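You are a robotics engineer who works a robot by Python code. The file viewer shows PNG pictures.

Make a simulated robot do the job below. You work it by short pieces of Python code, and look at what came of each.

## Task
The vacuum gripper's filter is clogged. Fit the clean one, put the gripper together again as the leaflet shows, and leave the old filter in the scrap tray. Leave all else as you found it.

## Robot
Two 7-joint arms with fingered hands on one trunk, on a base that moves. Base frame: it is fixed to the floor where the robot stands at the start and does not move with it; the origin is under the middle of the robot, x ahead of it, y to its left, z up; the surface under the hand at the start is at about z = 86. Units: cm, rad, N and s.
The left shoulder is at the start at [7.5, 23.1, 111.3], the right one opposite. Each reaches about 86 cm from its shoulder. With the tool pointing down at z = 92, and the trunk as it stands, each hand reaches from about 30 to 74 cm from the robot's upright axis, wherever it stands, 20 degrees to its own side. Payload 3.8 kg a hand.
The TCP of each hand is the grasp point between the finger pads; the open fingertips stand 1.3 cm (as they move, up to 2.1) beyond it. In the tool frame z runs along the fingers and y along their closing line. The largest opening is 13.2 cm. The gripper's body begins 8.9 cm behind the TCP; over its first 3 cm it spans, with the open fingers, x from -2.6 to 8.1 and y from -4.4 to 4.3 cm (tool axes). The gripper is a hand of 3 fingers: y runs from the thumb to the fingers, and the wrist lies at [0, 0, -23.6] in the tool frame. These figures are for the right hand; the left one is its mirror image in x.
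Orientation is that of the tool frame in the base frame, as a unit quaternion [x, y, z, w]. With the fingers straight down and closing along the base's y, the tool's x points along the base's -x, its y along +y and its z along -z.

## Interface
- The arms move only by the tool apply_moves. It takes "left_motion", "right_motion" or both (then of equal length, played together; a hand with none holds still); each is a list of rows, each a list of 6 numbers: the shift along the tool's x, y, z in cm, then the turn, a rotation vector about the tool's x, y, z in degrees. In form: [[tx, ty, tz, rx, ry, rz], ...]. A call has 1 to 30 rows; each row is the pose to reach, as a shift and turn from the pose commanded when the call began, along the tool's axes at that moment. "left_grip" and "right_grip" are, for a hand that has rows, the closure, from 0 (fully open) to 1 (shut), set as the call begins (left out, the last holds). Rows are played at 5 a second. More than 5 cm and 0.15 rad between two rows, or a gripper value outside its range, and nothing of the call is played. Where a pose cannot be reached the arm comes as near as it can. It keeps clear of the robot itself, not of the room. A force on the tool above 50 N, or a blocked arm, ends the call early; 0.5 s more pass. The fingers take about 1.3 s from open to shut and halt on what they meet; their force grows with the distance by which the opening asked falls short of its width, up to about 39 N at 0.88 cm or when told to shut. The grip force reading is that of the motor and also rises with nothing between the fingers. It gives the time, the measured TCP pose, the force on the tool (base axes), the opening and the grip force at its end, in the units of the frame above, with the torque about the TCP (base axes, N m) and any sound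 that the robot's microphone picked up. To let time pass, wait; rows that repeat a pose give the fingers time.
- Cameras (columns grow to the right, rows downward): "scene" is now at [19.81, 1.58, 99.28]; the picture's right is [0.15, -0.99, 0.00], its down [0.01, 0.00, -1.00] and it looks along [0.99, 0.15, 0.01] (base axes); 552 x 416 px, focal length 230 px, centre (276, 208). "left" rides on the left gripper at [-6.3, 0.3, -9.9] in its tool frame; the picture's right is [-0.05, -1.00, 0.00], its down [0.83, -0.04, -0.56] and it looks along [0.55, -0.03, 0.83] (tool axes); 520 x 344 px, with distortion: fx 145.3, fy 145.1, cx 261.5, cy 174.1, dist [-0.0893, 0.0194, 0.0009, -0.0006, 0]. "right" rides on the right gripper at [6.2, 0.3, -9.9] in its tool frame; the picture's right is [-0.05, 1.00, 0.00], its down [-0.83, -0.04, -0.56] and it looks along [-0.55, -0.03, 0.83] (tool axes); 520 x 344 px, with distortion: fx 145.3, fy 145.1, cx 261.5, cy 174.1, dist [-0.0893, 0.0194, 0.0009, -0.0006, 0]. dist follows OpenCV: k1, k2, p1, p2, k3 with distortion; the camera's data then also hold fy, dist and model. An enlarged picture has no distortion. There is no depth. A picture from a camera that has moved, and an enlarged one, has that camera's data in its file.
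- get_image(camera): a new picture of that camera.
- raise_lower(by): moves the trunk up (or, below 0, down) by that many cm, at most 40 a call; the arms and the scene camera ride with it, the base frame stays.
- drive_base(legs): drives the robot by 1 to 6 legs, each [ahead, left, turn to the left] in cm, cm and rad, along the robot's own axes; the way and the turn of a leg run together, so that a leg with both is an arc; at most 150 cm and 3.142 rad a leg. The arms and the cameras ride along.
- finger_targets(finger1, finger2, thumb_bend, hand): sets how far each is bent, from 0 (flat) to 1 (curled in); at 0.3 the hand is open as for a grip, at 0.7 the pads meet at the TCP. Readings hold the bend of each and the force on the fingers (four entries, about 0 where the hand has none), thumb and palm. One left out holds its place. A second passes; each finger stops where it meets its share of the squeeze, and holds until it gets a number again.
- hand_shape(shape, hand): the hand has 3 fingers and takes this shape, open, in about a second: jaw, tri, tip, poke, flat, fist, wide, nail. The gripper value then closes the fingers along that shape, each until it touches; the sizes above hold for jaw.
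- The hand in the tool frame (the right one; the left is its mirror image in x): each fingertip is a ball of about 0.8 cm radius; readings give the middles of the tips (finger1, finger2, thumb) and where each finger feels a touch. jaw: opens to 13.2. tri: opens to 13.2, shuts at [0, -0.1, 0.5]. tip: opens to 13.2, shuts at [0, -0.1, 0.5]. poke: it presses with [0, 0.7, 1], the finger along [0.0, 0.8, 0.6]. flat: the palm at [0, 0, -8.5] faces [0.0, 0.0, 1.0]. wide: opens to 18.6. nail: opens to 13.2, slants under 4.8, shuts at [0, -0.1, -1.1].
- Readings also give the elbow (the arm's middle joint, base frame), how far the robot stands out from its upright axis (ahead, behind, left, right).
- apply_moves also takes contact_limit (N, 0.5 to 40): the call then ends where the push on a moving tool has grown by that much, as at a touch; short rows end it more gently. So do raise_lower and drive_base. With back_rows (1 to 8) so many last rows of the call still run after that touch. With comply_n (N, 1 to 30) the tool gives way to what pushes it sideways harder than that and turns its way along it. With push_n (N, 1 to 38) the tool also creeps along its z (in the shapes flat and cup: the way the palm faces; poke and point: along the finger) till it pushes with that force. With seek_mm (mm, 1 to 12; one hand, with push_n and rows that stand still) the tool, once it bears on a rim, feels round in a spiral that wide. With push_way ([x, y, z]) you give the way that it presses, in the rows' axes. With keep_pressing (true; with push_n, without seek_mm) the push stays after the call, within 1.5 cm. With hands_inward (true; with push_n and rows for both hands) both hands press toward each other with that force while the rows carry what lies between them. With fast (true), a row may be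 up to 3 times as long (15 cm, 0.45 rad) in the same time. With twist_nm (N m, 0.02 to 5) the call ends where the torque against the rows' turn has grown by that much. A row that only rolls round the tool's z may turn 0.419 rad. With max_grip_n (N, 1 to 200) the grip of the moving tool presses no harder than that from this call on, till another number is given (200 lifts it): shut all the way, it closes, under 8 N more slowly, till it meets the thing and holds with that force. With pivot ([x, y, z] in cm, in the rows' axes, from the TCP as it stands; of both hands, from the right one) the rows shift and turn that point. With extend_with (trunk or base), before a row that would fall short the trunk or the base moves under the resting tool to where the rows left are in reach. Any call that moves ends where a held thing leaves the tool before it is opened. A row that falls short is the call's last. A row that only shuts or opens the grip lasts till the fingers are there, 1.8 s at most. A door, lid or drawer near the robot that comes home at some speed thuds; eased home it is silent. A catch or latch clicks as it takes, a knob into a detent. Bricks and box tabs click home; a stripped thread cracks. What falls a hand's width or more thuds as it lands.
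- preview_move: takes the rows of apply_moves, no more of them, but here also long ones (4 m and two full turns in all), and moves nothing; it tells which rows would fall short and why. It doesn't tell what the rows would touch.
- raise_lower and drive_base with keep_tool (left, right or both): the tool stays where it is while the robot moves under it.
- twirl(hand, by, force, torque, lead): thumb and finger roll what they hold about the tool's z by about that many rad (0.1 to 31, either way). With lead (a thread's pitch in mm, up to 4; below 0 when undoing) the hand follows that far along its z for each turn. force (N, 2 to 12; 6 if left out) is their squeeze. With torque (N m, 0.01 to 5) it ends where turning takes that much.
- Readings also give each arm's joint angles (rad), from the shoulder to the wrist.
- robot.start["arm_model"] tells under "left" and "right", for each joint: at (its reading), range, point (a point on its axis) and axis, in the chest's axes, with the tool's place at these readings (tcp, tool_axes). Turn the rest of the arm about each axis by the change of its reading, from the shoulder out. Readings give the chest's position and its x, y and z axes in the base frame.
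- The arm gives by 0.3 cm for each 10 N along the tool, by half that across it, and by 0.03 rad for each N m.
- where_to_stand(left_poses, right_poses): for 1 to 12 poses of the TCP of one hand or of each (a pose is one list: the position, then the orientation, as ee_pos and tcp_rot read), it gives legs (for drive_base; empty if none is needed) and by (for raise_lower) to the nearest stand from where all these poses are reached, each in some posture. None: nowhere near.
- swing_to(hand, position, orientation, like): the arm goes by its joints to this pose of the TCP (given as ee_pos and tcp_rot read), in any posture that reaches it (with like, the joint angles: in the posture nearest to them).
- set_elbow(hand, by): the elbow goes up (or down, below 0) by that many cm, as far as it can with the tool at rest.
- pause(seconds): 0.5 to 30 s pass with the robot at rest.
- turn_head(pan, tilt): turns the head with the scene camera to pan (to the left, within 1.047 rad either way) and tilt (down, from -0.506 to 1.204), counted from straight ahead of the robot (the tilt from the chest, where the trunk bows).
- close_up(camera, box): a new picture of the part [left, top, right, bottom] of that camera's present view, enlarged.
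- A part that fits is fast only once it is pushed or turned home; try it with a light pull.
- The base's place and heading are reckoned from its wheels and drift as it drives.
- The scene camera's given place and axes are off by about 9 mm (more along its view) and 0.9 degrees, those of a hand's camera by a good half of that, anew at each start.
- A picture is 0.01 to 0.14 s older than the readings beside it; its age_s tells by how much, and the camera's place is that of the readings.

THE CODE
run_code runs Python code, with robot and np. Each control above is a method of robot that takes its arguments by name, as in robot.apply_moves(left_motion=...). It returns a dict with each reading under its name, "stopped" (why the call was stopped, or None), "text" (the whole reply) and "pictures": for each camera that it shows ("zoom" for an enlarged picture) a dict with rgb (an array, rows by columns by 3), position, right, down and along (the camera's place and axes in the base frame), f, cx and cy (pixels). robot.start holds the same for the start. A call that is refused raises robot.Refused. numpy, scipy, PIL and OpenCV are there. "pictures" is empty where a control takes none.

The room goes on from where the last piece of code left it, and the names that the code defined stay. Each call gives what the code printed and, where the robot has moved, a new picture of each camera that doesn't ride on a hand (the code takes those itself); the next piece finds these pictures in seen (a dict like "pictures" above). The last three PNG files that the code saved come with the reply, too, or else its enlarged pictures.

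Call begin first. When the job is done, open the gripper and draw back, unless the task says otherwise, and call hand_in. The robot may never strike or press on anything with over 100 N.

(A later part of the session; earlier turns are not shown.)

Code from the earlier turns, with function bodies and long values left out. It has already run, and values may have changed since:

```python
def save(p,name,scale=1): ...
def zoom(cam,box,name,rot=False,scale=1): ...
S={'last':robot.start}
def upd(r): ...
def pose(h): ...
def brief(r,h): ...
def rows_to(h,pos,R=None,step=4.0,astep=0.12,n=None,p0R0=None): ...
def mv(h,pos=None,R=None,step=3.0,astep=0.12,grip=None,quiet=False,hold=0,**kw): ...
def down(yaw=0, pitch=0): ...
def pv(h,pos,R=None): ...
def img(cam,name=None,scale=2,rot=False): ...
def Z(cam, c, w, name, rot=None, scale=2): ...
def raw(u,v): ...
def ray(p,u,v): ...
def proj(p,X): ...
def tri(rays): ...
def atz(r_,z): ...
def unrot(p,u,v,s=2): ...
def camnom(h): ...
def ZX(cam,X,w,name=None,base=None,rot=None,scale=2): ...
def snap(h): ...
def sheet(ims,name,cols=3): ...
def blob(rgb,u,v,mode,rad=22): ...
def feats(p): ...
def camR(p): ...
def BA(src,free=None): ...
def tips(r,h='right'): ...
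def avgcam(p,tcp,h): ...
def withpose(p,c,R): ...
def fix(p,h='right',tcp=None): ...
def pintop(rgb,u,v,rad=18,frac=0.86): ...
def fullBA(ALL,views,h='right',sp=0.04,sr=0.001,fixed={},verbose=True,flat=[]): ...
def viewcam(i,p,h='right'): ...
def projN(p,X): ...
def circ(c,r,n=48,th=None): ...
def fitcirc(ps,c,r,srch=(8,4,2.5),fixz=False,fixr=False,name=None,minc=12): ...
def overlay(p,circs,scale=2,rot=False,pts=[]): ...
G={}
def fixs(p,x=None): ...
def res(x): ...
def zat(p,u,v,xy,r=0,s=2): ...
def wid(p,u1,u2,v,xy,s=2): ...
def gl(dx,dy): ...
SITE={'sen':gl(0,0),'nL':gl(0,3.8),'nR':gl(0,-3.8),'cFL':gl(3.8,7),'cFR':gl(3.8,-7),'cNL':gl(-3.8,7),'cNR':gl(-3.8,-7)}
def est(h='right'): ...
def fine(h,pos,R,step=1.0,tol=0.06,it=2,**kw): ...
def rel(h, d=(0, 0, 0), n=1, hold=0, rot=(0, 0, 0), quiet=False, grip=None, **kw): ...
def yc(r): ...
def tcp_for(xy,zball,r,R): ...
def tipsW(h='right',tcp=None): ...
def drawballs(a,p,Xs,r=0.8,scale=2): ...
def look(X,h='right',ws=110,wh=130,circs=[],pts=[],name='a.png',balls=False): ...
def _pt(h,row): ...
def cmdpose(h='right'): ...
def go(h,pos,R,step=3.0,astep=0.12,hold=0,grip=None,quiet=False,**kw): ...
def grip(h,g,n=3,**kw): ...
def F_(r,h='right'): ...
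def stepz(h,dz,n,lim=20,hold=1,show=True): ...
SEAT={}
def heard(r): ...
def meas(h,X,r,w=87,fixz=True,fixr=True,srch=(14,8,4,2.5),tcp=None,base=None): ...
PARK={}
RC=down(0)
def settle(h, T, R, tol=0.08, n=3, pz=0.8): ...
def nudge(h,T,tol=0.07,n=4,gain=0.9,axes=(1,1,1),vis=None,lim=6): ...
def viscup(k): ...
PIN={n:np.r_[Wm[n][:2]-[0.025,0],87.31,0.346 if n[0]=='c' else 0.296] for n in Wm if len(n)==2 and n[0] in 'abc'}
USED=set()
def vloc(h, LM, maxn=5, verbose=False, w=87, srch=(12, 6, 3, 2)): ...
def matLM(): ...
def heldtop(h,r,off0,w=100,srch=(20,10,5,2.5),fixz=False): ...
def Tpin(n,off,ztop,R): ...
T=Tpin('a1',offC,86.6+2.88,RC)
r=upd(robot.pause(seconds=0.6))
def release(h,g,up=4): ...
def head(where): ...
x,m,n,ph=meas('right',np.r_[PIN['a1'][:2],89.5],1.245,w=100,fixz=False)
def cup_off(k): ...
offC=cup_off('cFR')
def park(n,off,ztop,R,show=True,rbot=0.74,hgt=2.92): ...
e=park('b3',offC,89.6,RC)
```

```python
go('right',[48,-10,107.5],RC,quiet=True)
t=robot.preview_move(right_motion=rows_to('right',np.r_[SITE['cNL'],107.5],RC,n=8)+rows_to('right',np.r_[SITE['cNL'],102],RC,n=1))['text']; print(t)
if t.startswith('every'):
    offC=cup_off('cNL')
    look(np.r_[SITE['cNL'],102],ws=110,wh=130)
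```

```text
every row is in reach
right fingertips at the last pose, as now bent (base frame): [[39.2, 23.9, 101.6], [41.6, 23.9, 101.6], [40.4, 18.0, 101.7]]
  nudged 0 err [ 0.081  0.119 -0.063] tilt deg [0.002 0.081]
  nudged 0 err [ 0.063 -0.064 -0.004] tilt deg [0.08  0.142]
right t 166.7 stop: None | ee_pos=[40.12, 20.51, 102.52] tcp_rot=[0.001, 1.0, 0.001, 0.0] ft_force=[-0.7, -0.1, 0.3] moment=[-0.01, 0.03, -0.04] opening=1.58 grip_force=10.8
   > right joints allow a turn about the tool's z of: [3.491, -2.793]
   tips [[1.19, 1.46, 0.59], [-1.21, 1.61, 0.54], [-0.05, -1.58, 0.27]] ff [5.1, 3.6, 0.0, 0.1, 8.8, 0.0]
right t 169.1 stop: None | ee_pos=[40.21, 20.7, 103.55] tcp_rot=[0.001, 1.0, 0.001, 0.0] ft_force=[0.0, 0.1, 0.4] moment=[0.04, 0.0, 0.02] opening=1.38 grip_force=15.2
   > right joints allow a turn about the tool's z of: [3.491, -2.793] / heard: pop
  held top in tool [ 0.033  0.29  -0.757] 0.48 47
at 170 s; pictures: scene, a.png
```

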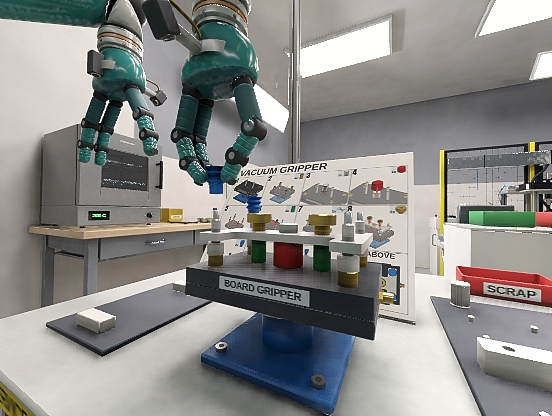

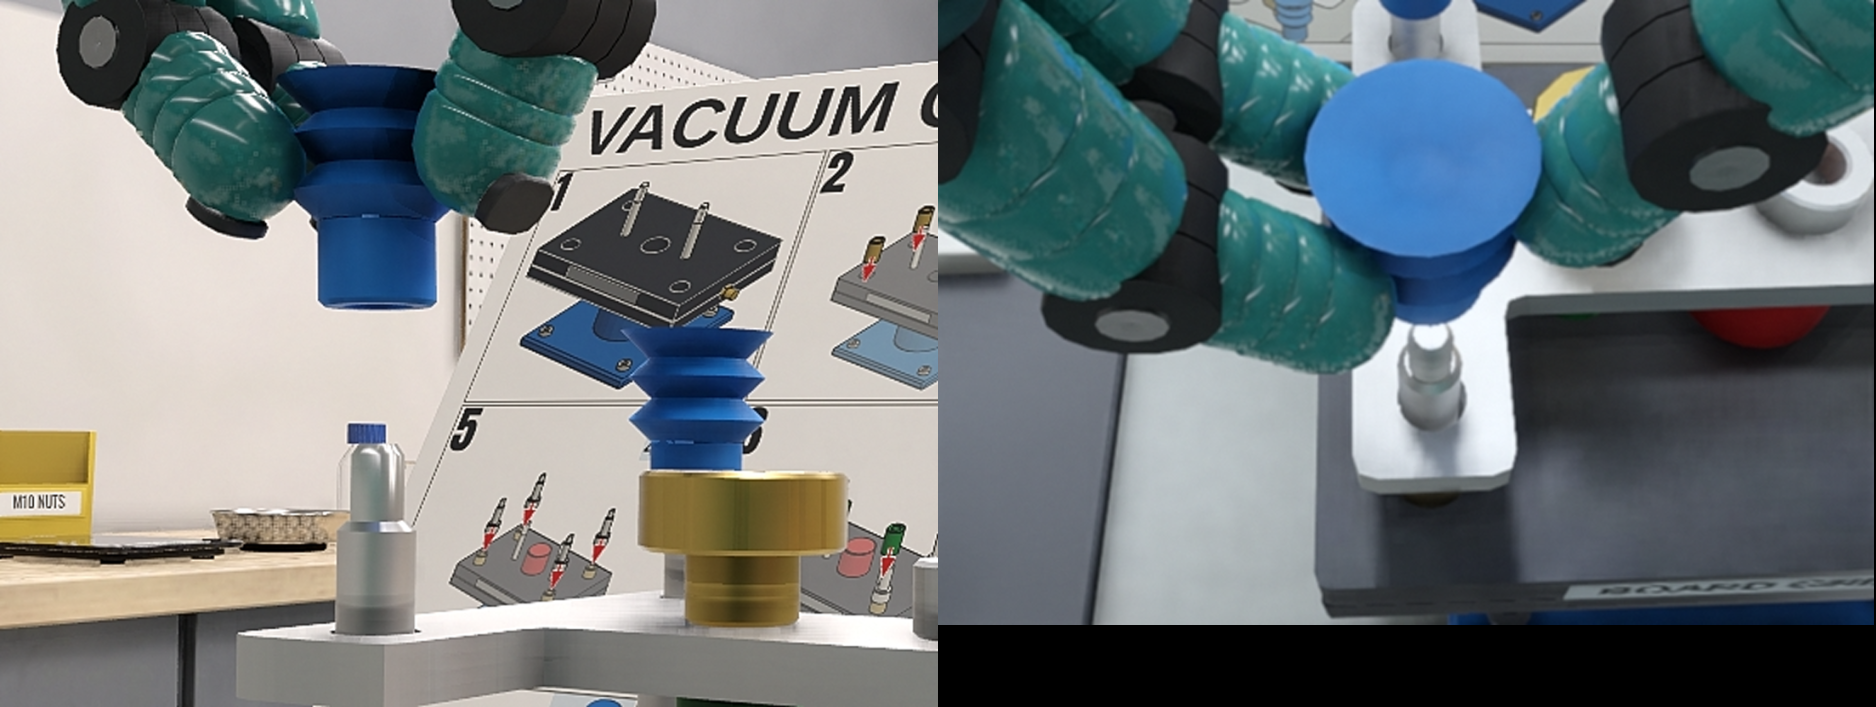

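```python
e=park('a3',offC,89.6,RC)
assert e[2]<0.22
release('right',0.68); USED.add('a3'); PARK['cNL']='a3'
look(PIN['a3'][:3]+[0,0,0.7],ws=92,wh=100,name='b.png')
offC=cup_off('cFL')
look(np.r_[SITE['cFL'],102],ws=110,wh=130)
```

```text
nudged 1 err [-0.058  0.014  0.036] tilt deg [-0.038  0.113]
  down: force [-0.23 -0.1   0.78] err [-0.064  0.256 -0.046]
  released, opening 4.2 None []
  nudged 1 err [-0.013 -0.001 -0.041] tilt deg [-0.055  0.109]
  nudged 3 err [-0.003  0.062 -0.012] tilt deg [0.023 0.103]
right t 203.5 stop: None | ee_pos=[47.75, 20.43, 102.28] tcp_rot=[0.001, 1.0, 0.001, 0.0] ft_force=[-0.2, -0.2, 0.1] moment=[0.0, 0.0, -0.01] opening=1.5 grip_force=15.1
   > right joints allow a turn about the tool's z of: [3.491, -2.443]
   tips [[1.19, 1.56, 0.54], [-1.14, 1.57, 0.5], [0.06, -1.45, 0.4]] ff [6.8, 6.5, 0.0, 0.0, 13.8, 0.0]
right t 205.9 stop: None | ee_pos=[47.62, 20.57, 103.73] tcp_rot=[0.001, 1.0, 0.001, 0.0] ft_force=[0.5, -0.2, 0.6] moment=[0.05, -0.02, 0.02] opening=1.5 grip_force=14.7
   > right joints allow a turn about the tool's z of: [3.491, -2.443] / heard: pop
  held top in tool [ 0.027  0.272 -0.787] 0.45 47
at 207 s; pictures: scene, c.png, b.png, a.png
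```

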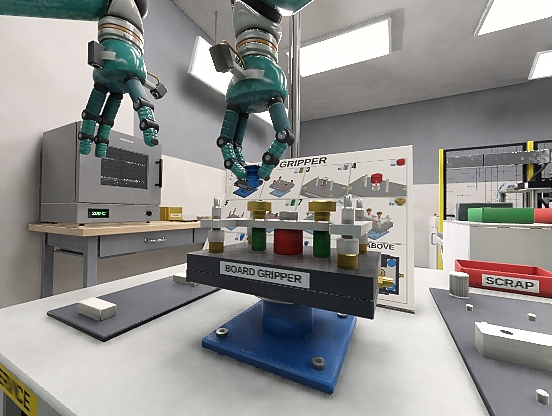

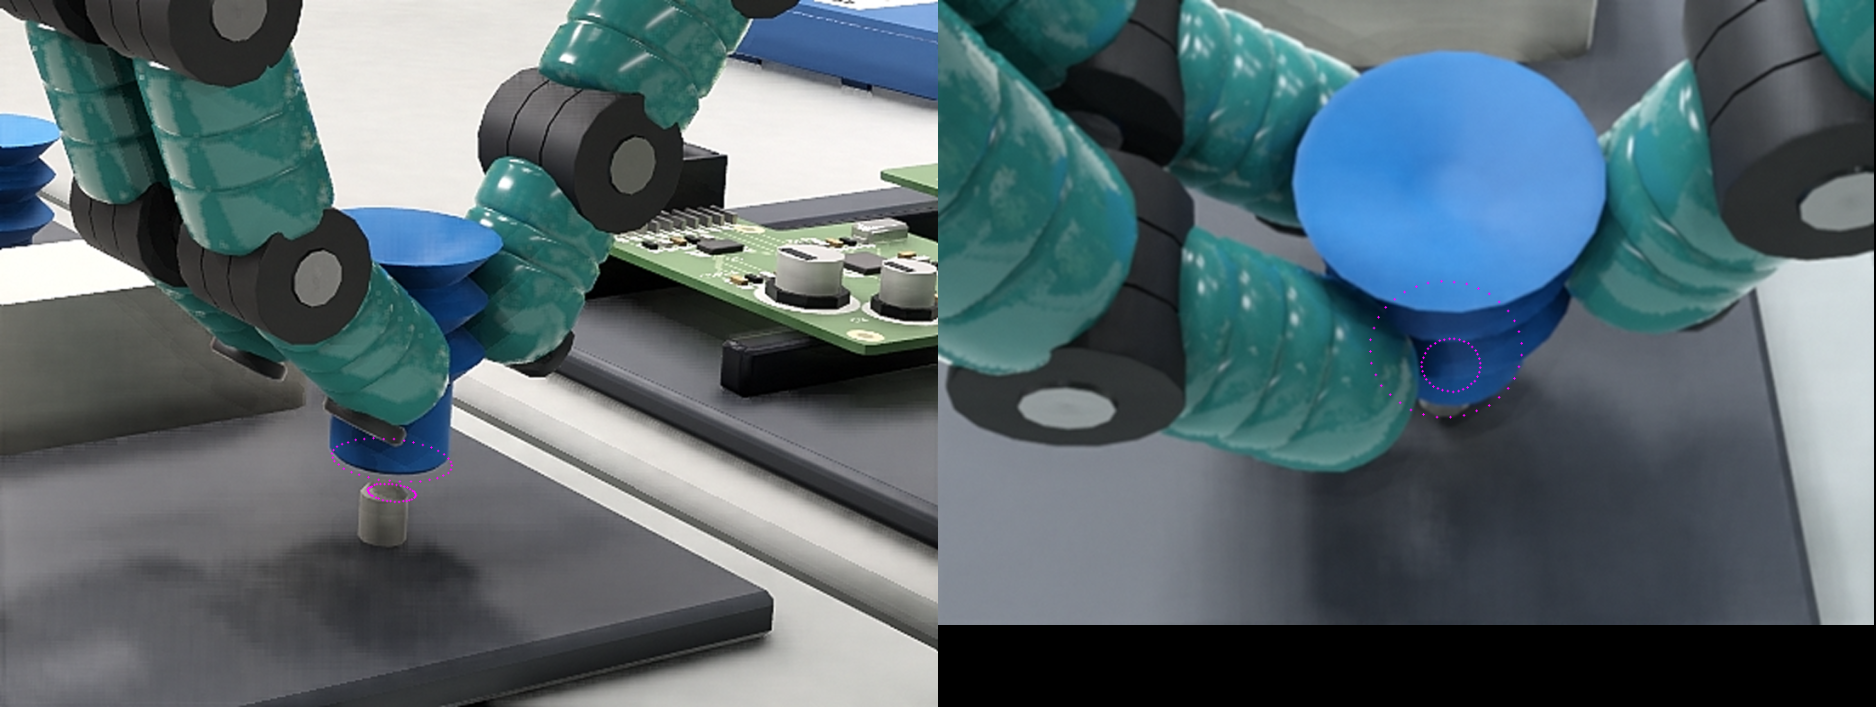

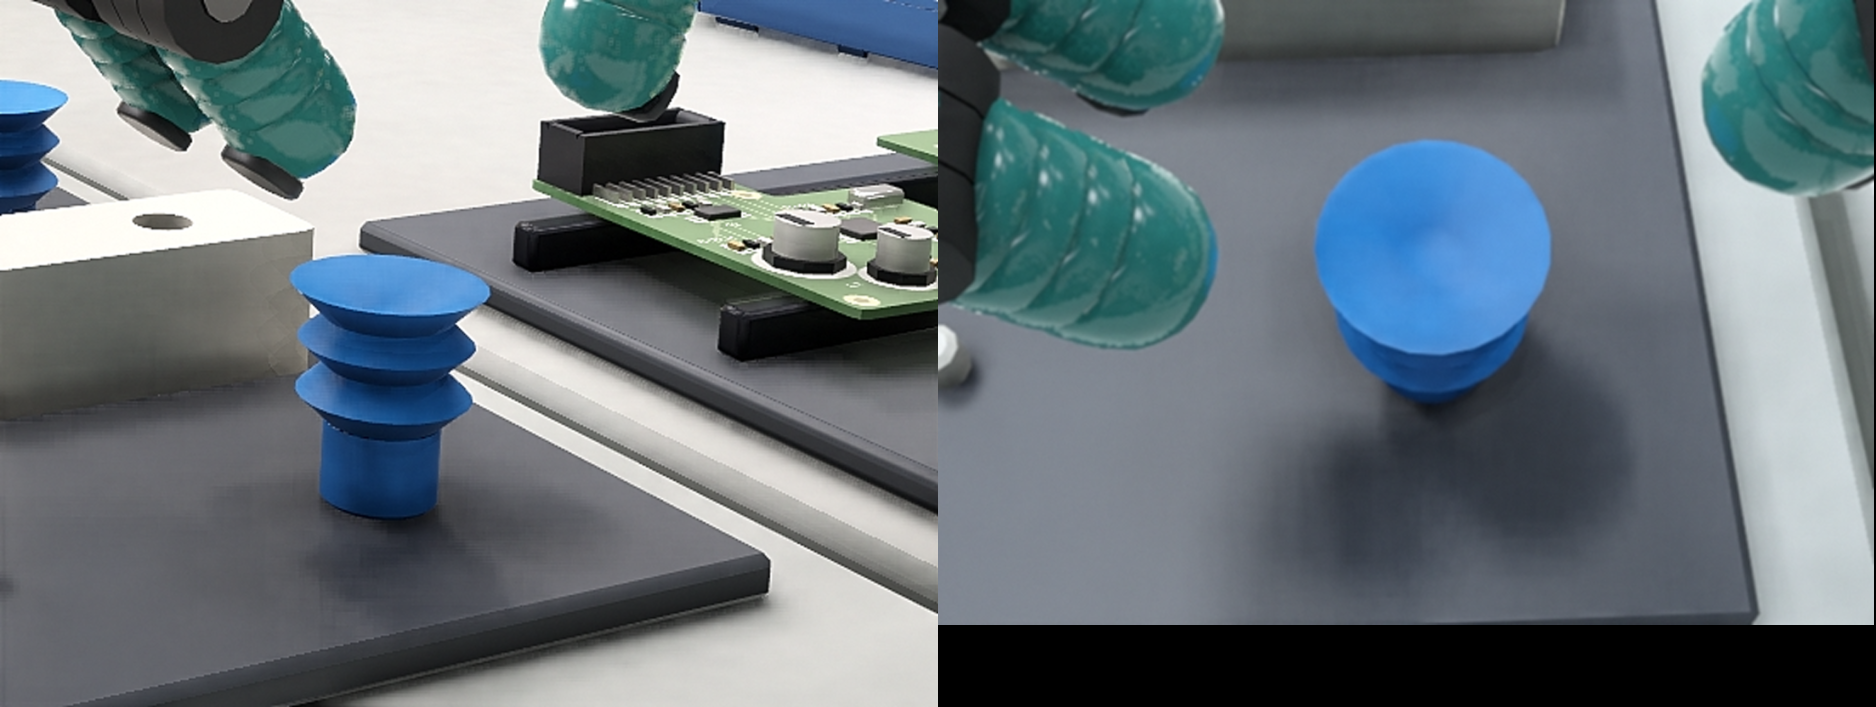

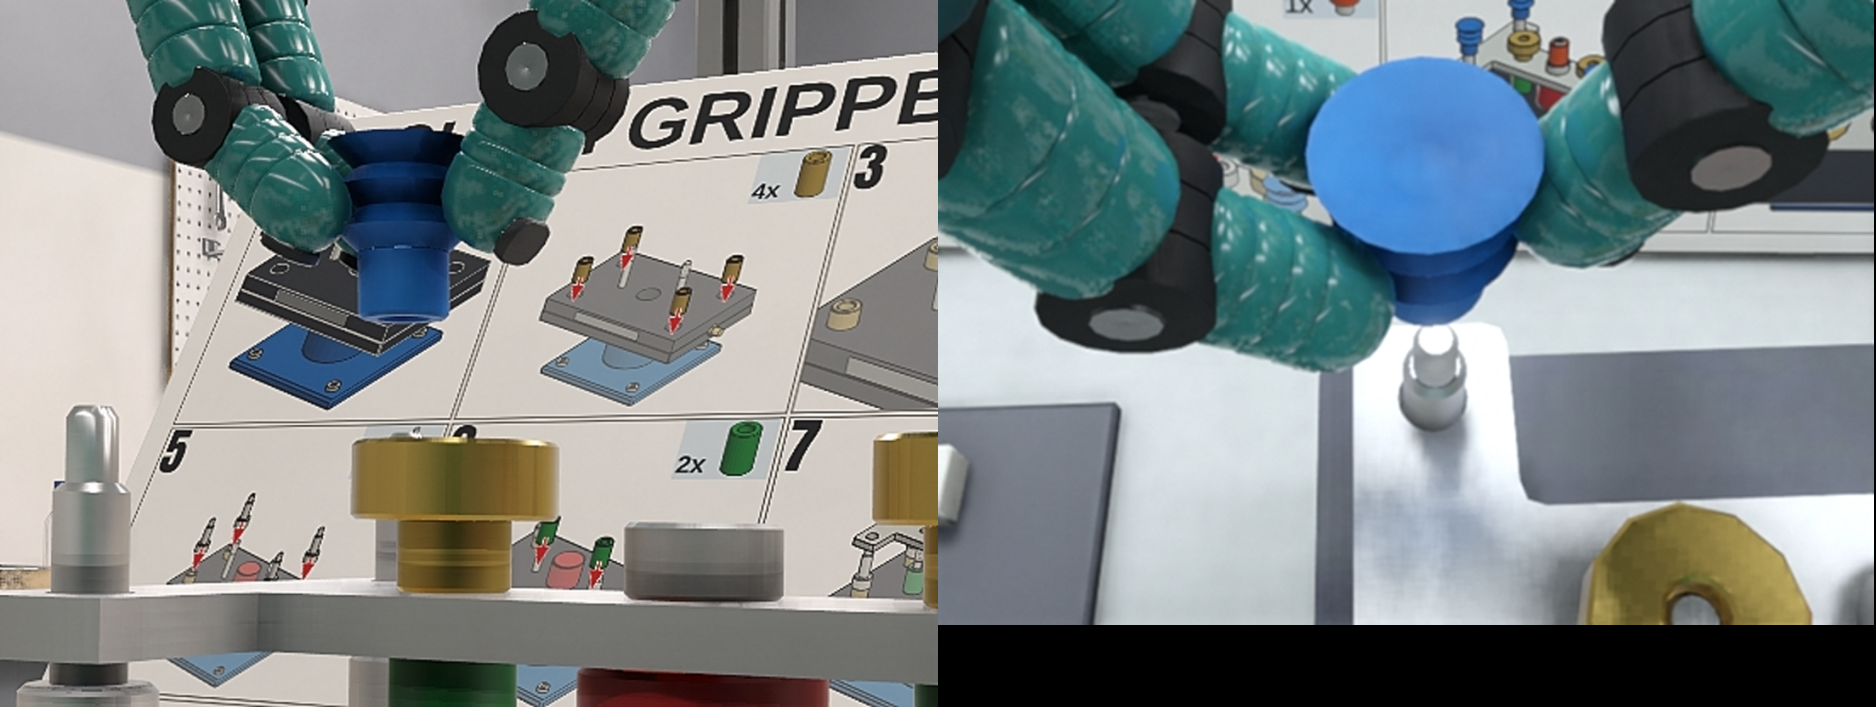

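```python
e=park('b1',offC,89.6,RC,show=False)
assert e[2]<0.22
release('right',0.68); USED.add('b1'); PARK['cFL']='b1'
look(PIN['b1'][:3]+[0,0,0.7],ws=200,wh=200,name='b.png')
go('right',[52,-10,107],RC,quiet=True); head('g')
GV=[]
def gview(pos,yaw,pit=0,w=130,tg=[[43.8,13.7,100]]):
    go('right',pos,down(yaw,pit),quiet=True,grip=0.0,hold=1); b=camnom('right')
    out=[fix(ZX('right',X,w,base=b),'right',pose('right')) for X in tg]; GV.append(out); return out
tg=[[43.8,18.5,100],[43.8,9,100]]
gview([46,13.7,109],0,tg=tg); gview([43,14,110],-90,tg=tg); gview([40,10,109],30,tg=tg)
sheet([p['rgb'] for v in GV for p in v],'a.png',2)
```

```text
nudged 2 err [ 0.019 -0.031  0.   ] tilt deg [0.025 0.107]
  down: force [ 0.01 -0.59  2.65] err [0.065 0.152 0.021]
  released, opening 4.32 None []
at 236 s; pictures: scene, b.png, a.png
```

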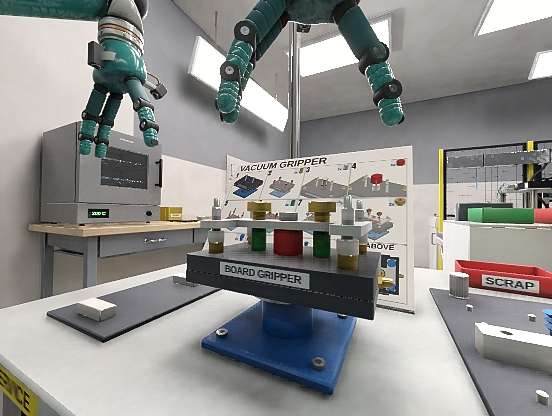

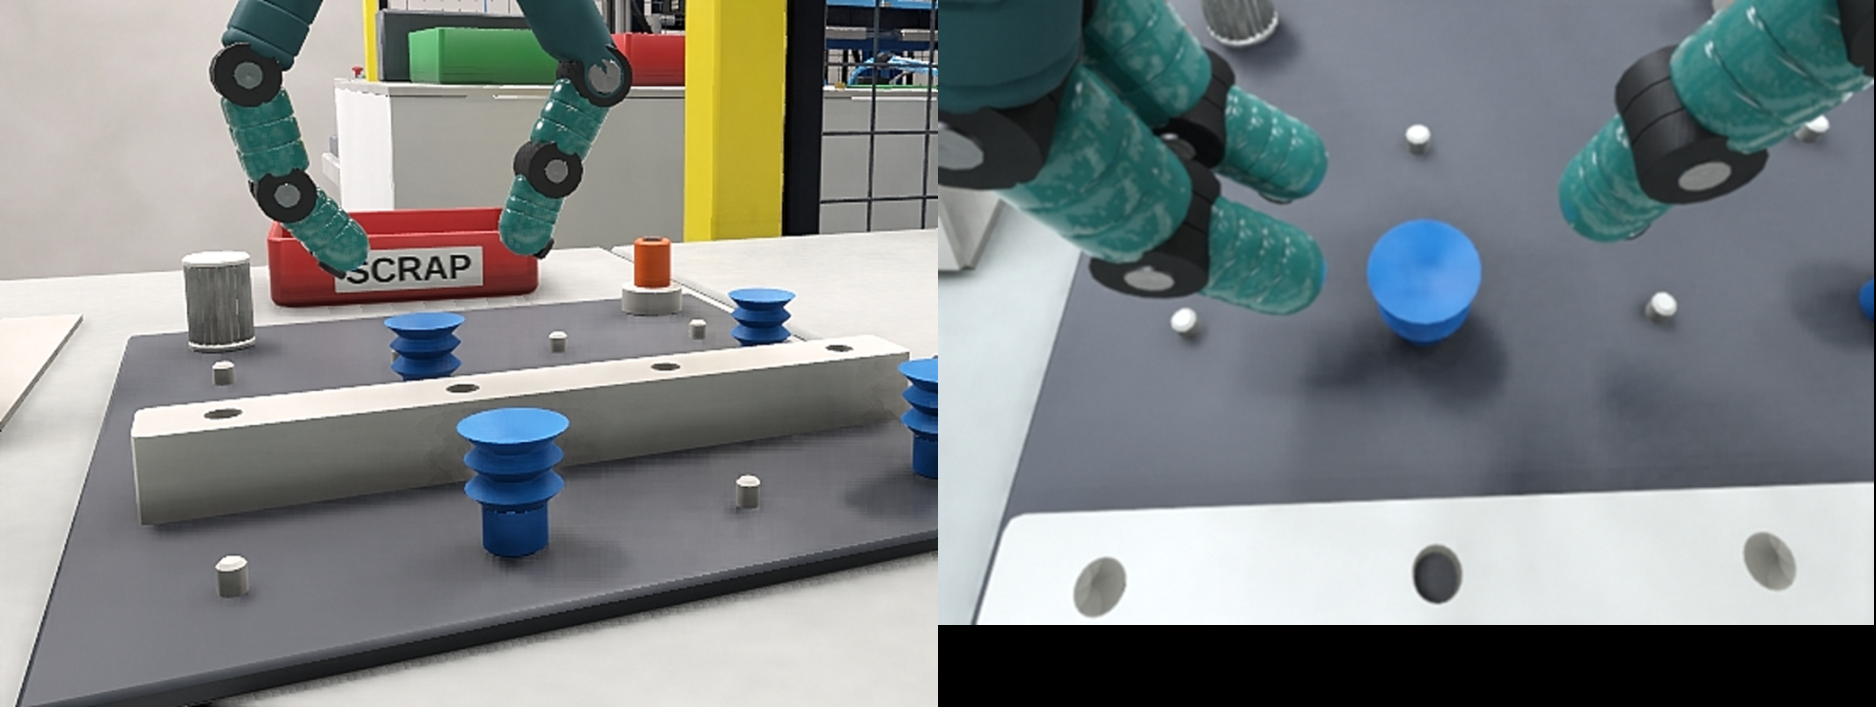

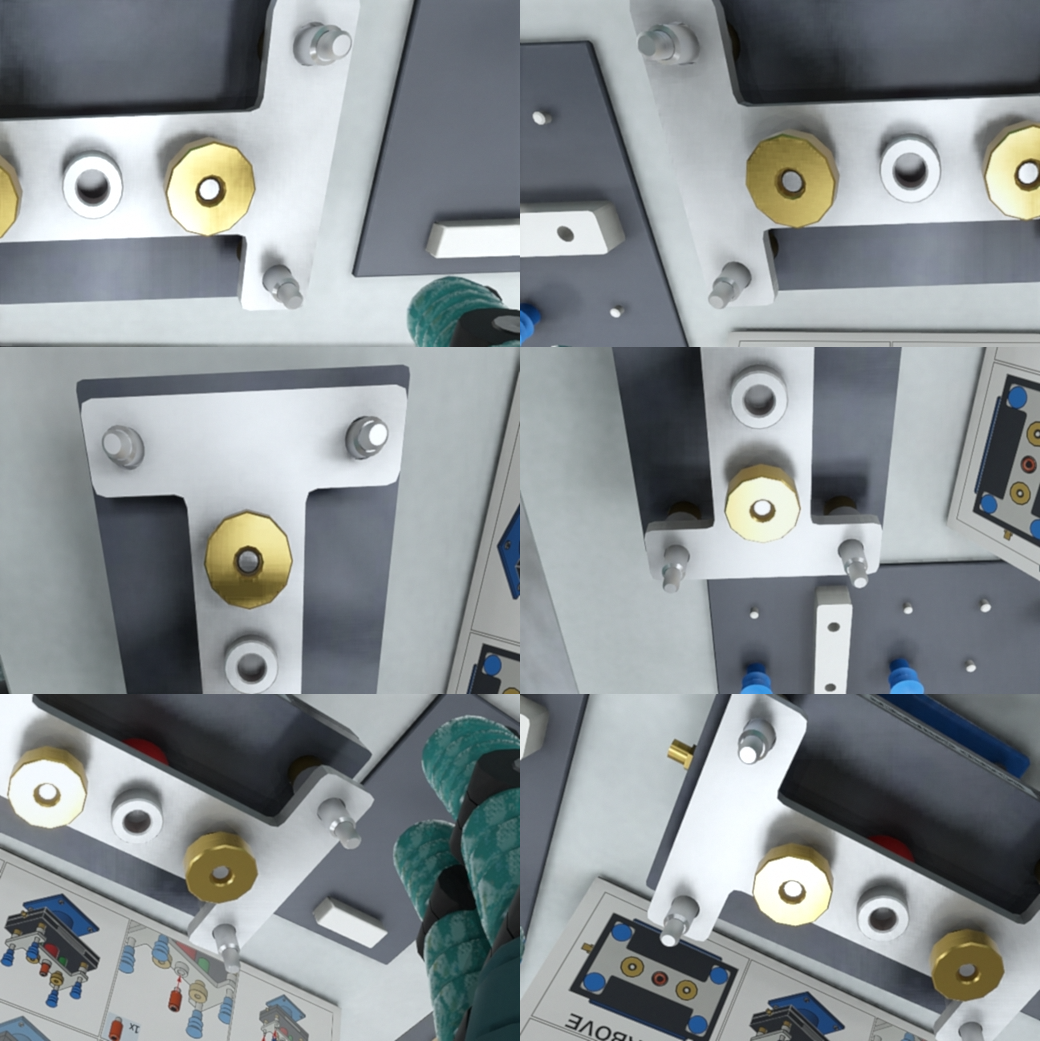

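```python
gp2=[p for v in GV for p in v]
for k,c,r in [('boss_in',np.r_[SITE['sen'],99.6],0.55),('boss_out',np.r_[SITE['sen'],99.55],1.03),('nRtop',np.r_[SITE['nR'],100.8],1.35),('nLtop',np.r_[SITE['nL'],100.8],1.35),('nRhole',np.r_[SITE['nR'],100.8],0.5),('nLhole',np.r_[SITE['nL'],100.8],0.5)]:
    x,m,n=fitcirc(gp2,c,r,srch=(5,3,2)); G[k]=x; print(k,x,round(m,2),n)
for k in ['cFL','cFR','cNL','cNR']:
    x,m,n=fitcirc(gp2,np.r_[SITE[k],101.05],0.22,srch=(4,3,2)); G['tip'+k]=x; print(k,x,round(m,2),n,x[:2]-SITE[k])
upd(robot.hand_shape(shape='tip',hand='right'))
RN=down(-90)
Tn=np.r_[SITE['nR'],100.87]
go('right',Tn+[0,0,6],RN,grip=0.68,quiet=True)
go('right',Tn+[0,0,2.2],RN,step=1,hold=1,quiet=True)
def visboss():
    x,m,n,ph=meas('right',G['boss_in'][:3],G['boss_in'][3],fixz=True,srch=(14,8,4,2)); e=x[:3]-G['boss_in'][:3]
    if m>0.7 or np.linalg.norm(e)>0.25: print('poor boss fit',m,e); return np.zeros(3)
    return e
nudge('right',Tn+[0,0,2.2],vis=visboss,axes=(1,1,0),tol=0.12)
r=rel('right',(0,0,Tn[2]-est()[0][2]),n=5,hold=1,contact_limit=4)
nudge('right',Tn,vis=visboss,tol=0.06)
ps,ph=look(np.r_[SITE['nR'],100.3],ws=120,wh=160,circs=[G['nRtop'],G['boss_in']])
print(S['last']['text'])
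```

```text
boss_in [43.804 13.681 99.667  0.555] 0.46 270
boss_out [43.806 13.689 99.693  0.979] 0.51 278
nRtop [ 43.686   9.89  100.886   1.358] 0.49 191
nLtop [ 43.909  17.484 100.87    1.367] 0.65 189
nRhole [ 43.702   9.9   100.843   0.481] 0.47 181
nLhole [ 43.942  17.569 100.629   0.405] 0.67 167
cFL [ 47.662  20.572 101.207   0.241] 0.23 113 [-0.091 -0.061]
cFR [ 47.437   6.599 101.196   0.254] 0.58 133 [ 0.013 -0.038]
cNL [ 40.195  20.802 101.181   0.24 ] 0.32 125 [ 0.039 -0.01 ]
cNR [ 39.832   6.788 101.158   0.239] 0.35 129 [ 0.006 -0.028]
poor boss fit 0.7592373731126887 [-0.004  0.031  0.   ]
  nudged 0 err [0.063 0.023 0.115] tilt deg [-0.263 -0.088]
right t 243.4 stop: None | ee_pos=[43.67, 9.9, 100.82] tcp_rot=[0.705, 0.709, -0.002, -0.001] ft_force=[-0.6, 0.7, -0.1] moment=[-0.01, 0.02, -0.03] opening=4.31 grip_force=0.1
   > right joints allow a turn about the tool's z of: [1.92, -4.538]
poor boss fit 0.8188972098173017 [-0.012  0.042  0.   ]
poor boss fit 0.7578157669676393 [-0.002 -0.003  0.   ]
poor boss fit 0.7461743932991929 [0.028 0.037 0.   ]
  nudged 4 err [-0.061 -0.033 -0.074] tilt deg [-0.253 -0.093]
time: 246.6
left_ee_pos: [41.78, 41.68, 109.93]
left_tcp_rot: [-0.001, 1.0, 0.001, 0.001]
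left_ft_force: [0.1, -0.2, -0.1]
left_mean force: [0.26, -0.27, 0.23]
left_moment: [0.01, 0.04, -0.02]
left_opening: 13.19
left_grip_force: 0.0
left_shape: jaw
left_bend: [0.3, 0.3, 0.3]
left_finger forces: [0.1, 0.0, 0.0, 0.0, 0.1, 0.0]
left_fingertips: [[-1.21, 7.45, 0.57], [1.27, 7.31, 0.51], [0.01, -7.57, 0.31]]
left_joint angles: [2.313, 1.801, -1.395, 1.74, -1.182, 1.946, -1.063]
left_elbow: [16.71, 52.82, 121.58]
right_ee_pos: [43.61, 9.92, 100.78]
right_tcp_rot: [0.705, 0.709, -0.002, -0.001]
right_ft_force: [0.0, 0.8, 0.3]
right_mean force: [-0.24, -0.41, -0.15]
right_moment: [-0.03, 0.03, 0.01]
right_opening: 4.31
right_grip_force: 0.0
right_shape: tip
right_bend: [0.57, 0.58, 0.57]
right_finger forces: [0.0, 0.0, 0.0, 0.1, 0.0, 0.0]
right_fingertips: [[1.2, 2.95, 0.51], [-1.25, 2.96, 0.47], [-0.03, -3.03, 0.41]]
right_joint angles: [2.505, 0.496, -1.595, 1.438, 2.124, -1.443, 1.389]
right_elbow: [36.36, -18.65, 127.02]
right joints allow a turn about the tool's z of: [1.92, -4.538]
trunk travel left (down, up): [-39.3, 8.9]
robot x, y, heading: [0.06, 0.01, -0.003]
stands out: [50.5, 28.0, 59.7, 29.7]
chest position: [3.59, -0.02, 109.52]
chest axes: [[0.9101, 0.0, -0.4145], [0.0, 1.0, 0.0], [0.4145, 0.0, 0.9101]]
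head pan, tilt: [0.449, 0.002]
at 247 s; pictures: scene, a.png
```

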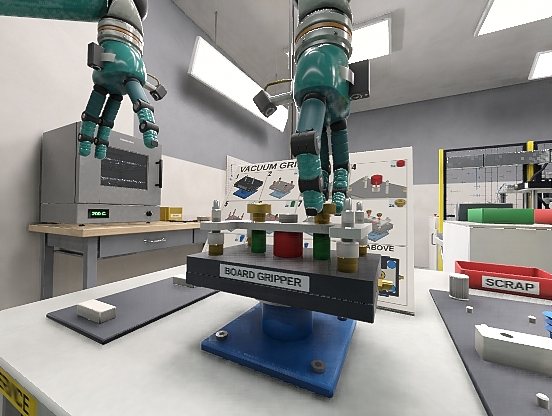

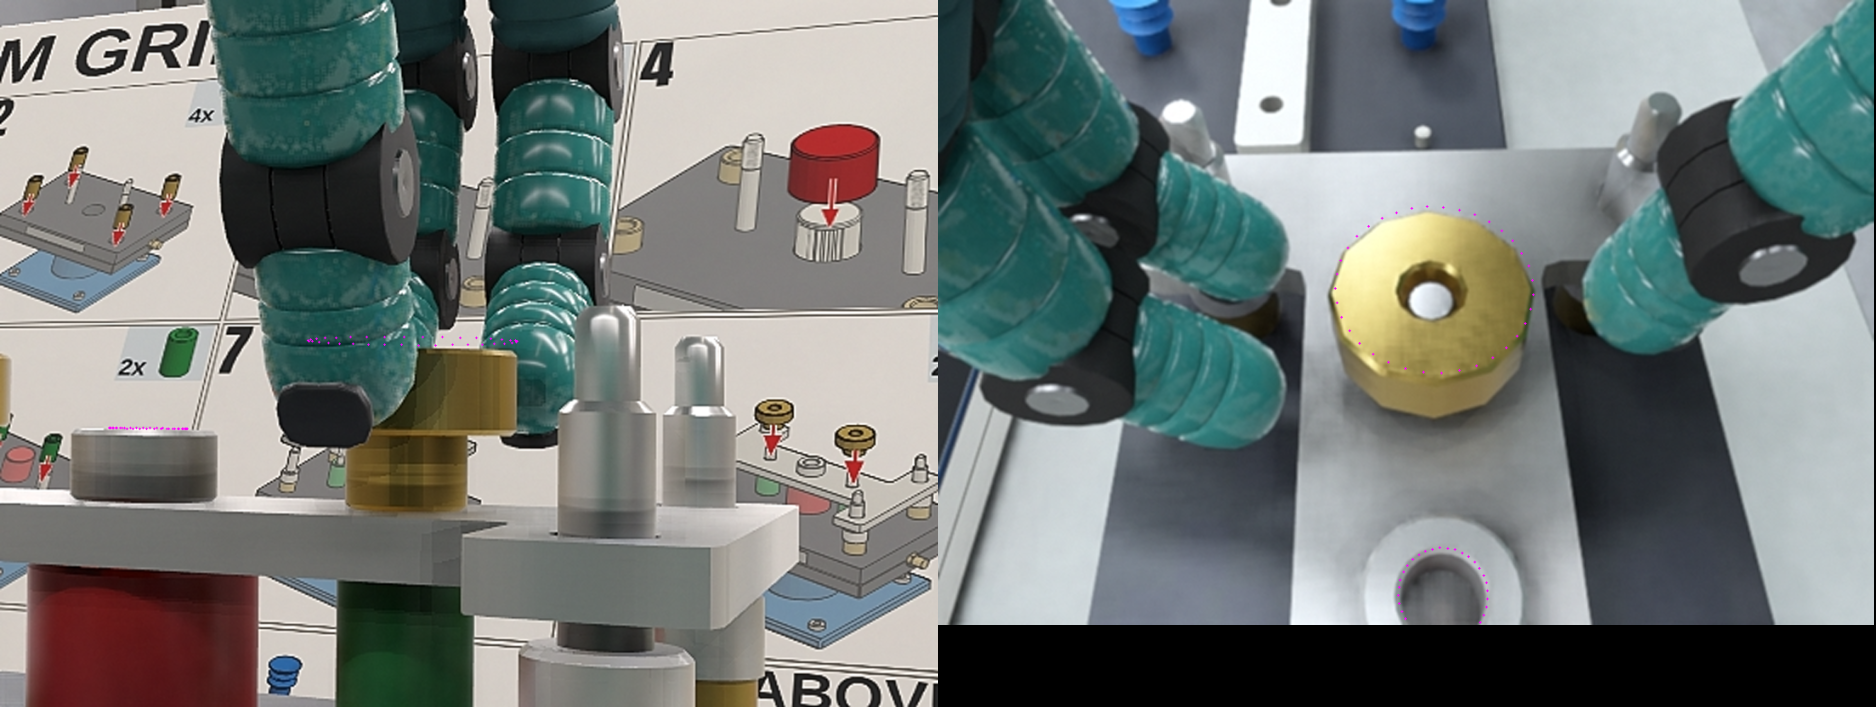

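```python
rel('right',(0.04,0,0.08),hold=1,quiet=True)
r=grip('right',1.0,max_grip_n=20)
ims=[]
for i in range(8):
    r=upd(robot.apply_moves(right_motion=[[0,0,0,0,0,-4]]*3))
    print(i,F_(r),r['right_moment'],r['right_grip_force'],r['right_finger forces'],r['right_tcp_rot'],r['stopped'],heard(r))
    if i in(0,3,7): ims.append(ZX('right',np.r_[SITE['nR'],100.8],130)['rgb'])
    if abs(r['right_moment'][2])>0.8: break
sheet(ims,'b.png')
ps,ph=look(np.r_[SITE['nR'],100.0],ws=92,wh=160)
```

```text
right t 249.2 stop: None | ee_pos=[43.58, 9.9, 100.76] tcp_rot=[0.705, 0.709, -0.002, -0.001] ft_force=[1.0, 0.0, -0.2] moment=[-0.04, -0.05, -0.02] opening=2.15 grip_force=15.7
   > right joints allow a turn about the tool's z of: [1.92, -4.538]
   tips [[1.25, 1.52, 0.47], [-1.17, 1.51, 0.51], [0.0, -2.18, 0.35]] ff [7.0, 6.3, 0.1, 0.0, 12.3, 0.0]
0 [ 0.62 -2.14 -0.26] [0.03, 0.0, -0.09] 20.2 [9.3, 8.9, 0.0, 0.1, 16.3, 0.1] [0.681, 0.732, -0.001, 0.001] None []
1 [ 2.32 -2.11  0.3 ] [-0.02, -0.01, -0.12] 19.7 [10.3, 9.6, 0.0, 0.0, 15.4, 0.0] [0.658, 0.753, -0.001, 0.002] None []
2 [ 1.06 -3.02  0.1 ] [-0.01, 0.0, -0.11] 20.2 [9.8, 9.6, 0.1, 0.0, 16.5, 0.0] [0.631, 0.776, 0.001, 0.001] None []
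3 [ 0.41 -2.78 -0.13] [0.02, -0.02, -0.1] 19.8 [9.5, 9.5, 0.0, 0.0, 16.8, 0.0] [0.605, 0.796, 0.001, 0.001] None []
4 [ 0.31 -2.66 -0.18] [-0.01, -0.01, -0.09] 19.8 [9.6, 9.5, 0.1, 0.0, 16.8, 0.1] [0.575, 0.818, 0.002, 0.001] None []
5 [ 0.8  -2.71  0.11] [-0.01, 0.0, -0.09] 19.8 [9.5, 9.5, 0.0, 0.1, 17.1, 0.1] [0.545, 0.839, 0.001, 0.002] None []
6 [ 2.61 -1.27 -0.06] [0.0, -0.03, -0.06] 20.0 [10.6, 8.9, 0.0, 0.0, 15.8, 0.1] [0.518, 0.856, 0.0, 0.001] None []
7 [ 1.08 -3.35  0.28] [0.01, -0.01, -0.07] 19.6 [10.1, 8.9, 0.0, 0.0, 17.7, 0.0] [0.485, 0.874, 0.001, 0.002] None []
at 255 s; pictures: scene, b.png, a.png
```

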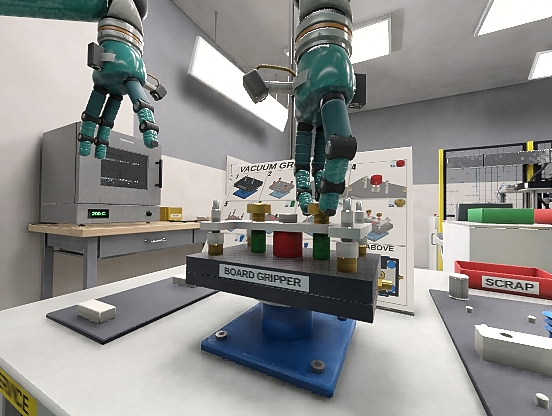

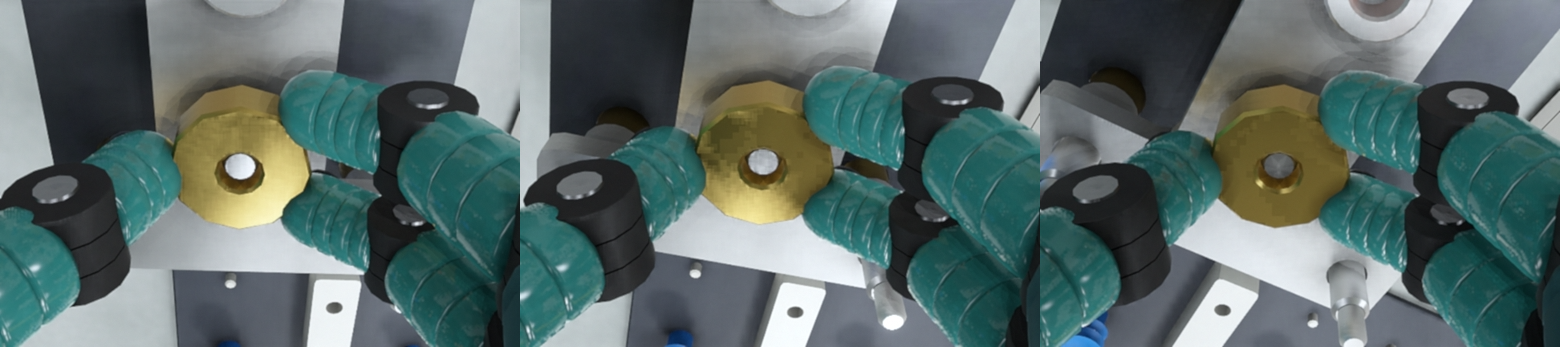

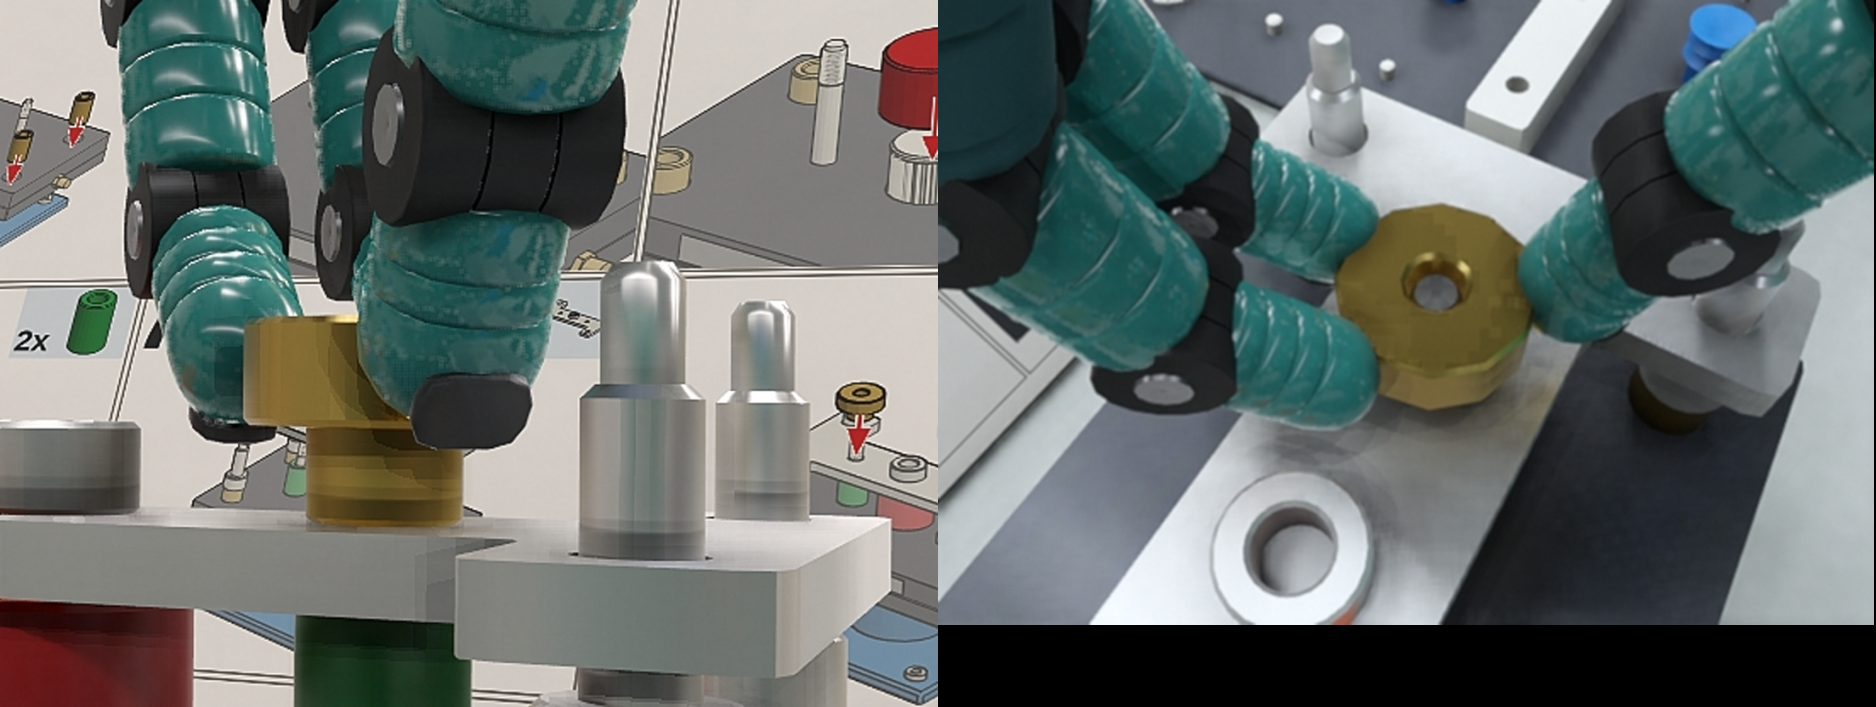

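```python
turned={'nR':32}
def yaw_of(h='right'):
    v=pose(h)[1].apply([0,1,0]); return np.degrees(np.arctan2(-v[0],v[1]))
for i in range(9):
    r=upd(robot.apply_moves(right_motion=[[0,0,0,0,0,-10],[0,0,0,0,0,-20],[0,0,0,0,0,-20],[0,0,0,0,0,-20]],contact_limit=8))
    print(i,round(yaw_of()),F_(r),r['right_moment'],r['right_grip_force'],r['right_finger forces'],r['right_ee_pos'],r['stopped'],heard(r))
    if r['stopped'] or np.linalg.norm(F_(r))>8: break
    turned['nR']+=20
ps,ph=look(np.r_[SITE['nR'],100.0],ws=92,wh=160)
print([l for l in r['text'].split('\n') if 'allow' in l])
```

```text
0 -38 [ 2.48 -2.22  0.81] [0.0, -0.05, -0.02] 19.6 [10.8, 9.4, 0.1, 0.0, 17.5, 0.0] [43.8, 10.08, 100.75] None []
1 -18 [-0.03 -0.21  0.  ] [-0.01, -0.02, -0.04] 19.9 [11.4, 8.1, 0.0, 0.0, 17.6, 0.0] [43.8, 10.1, 100.75] None []
2 2 [-0.56  1.21 -0.1 ] [-0.02, 0.02, -0.03] 20.0 [11.8, 8.2, 0.0, 0.0, 16.3, 0.0] [43.77, 10.12, 100.76] None []
3 22 [-1.82  1.27 -0.04] [0.02, 0.01, -0.02] 19.9 [11.9, 8.4, 0.1, 0.1, 16.0, 0.1] [43.66, 9.92, 100.94] None []
4 34 [-0.9  0.5  3.8] [0.0, 0.01, 0.01] 19.9 [12.9, 7.2, 0.0, 0.0, 18.6, 0.0] [43.87, 10.03, 100.87] stopped in row 3 (right hand): the force on the tool changed by as much as was asked; the commanded pose now lies on the row's line, as far along as the tool got []
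["right joints allow a turn about the tool's z of: [4.189, -2.269]"]
at 260 s; pictures: scene, a.png
```

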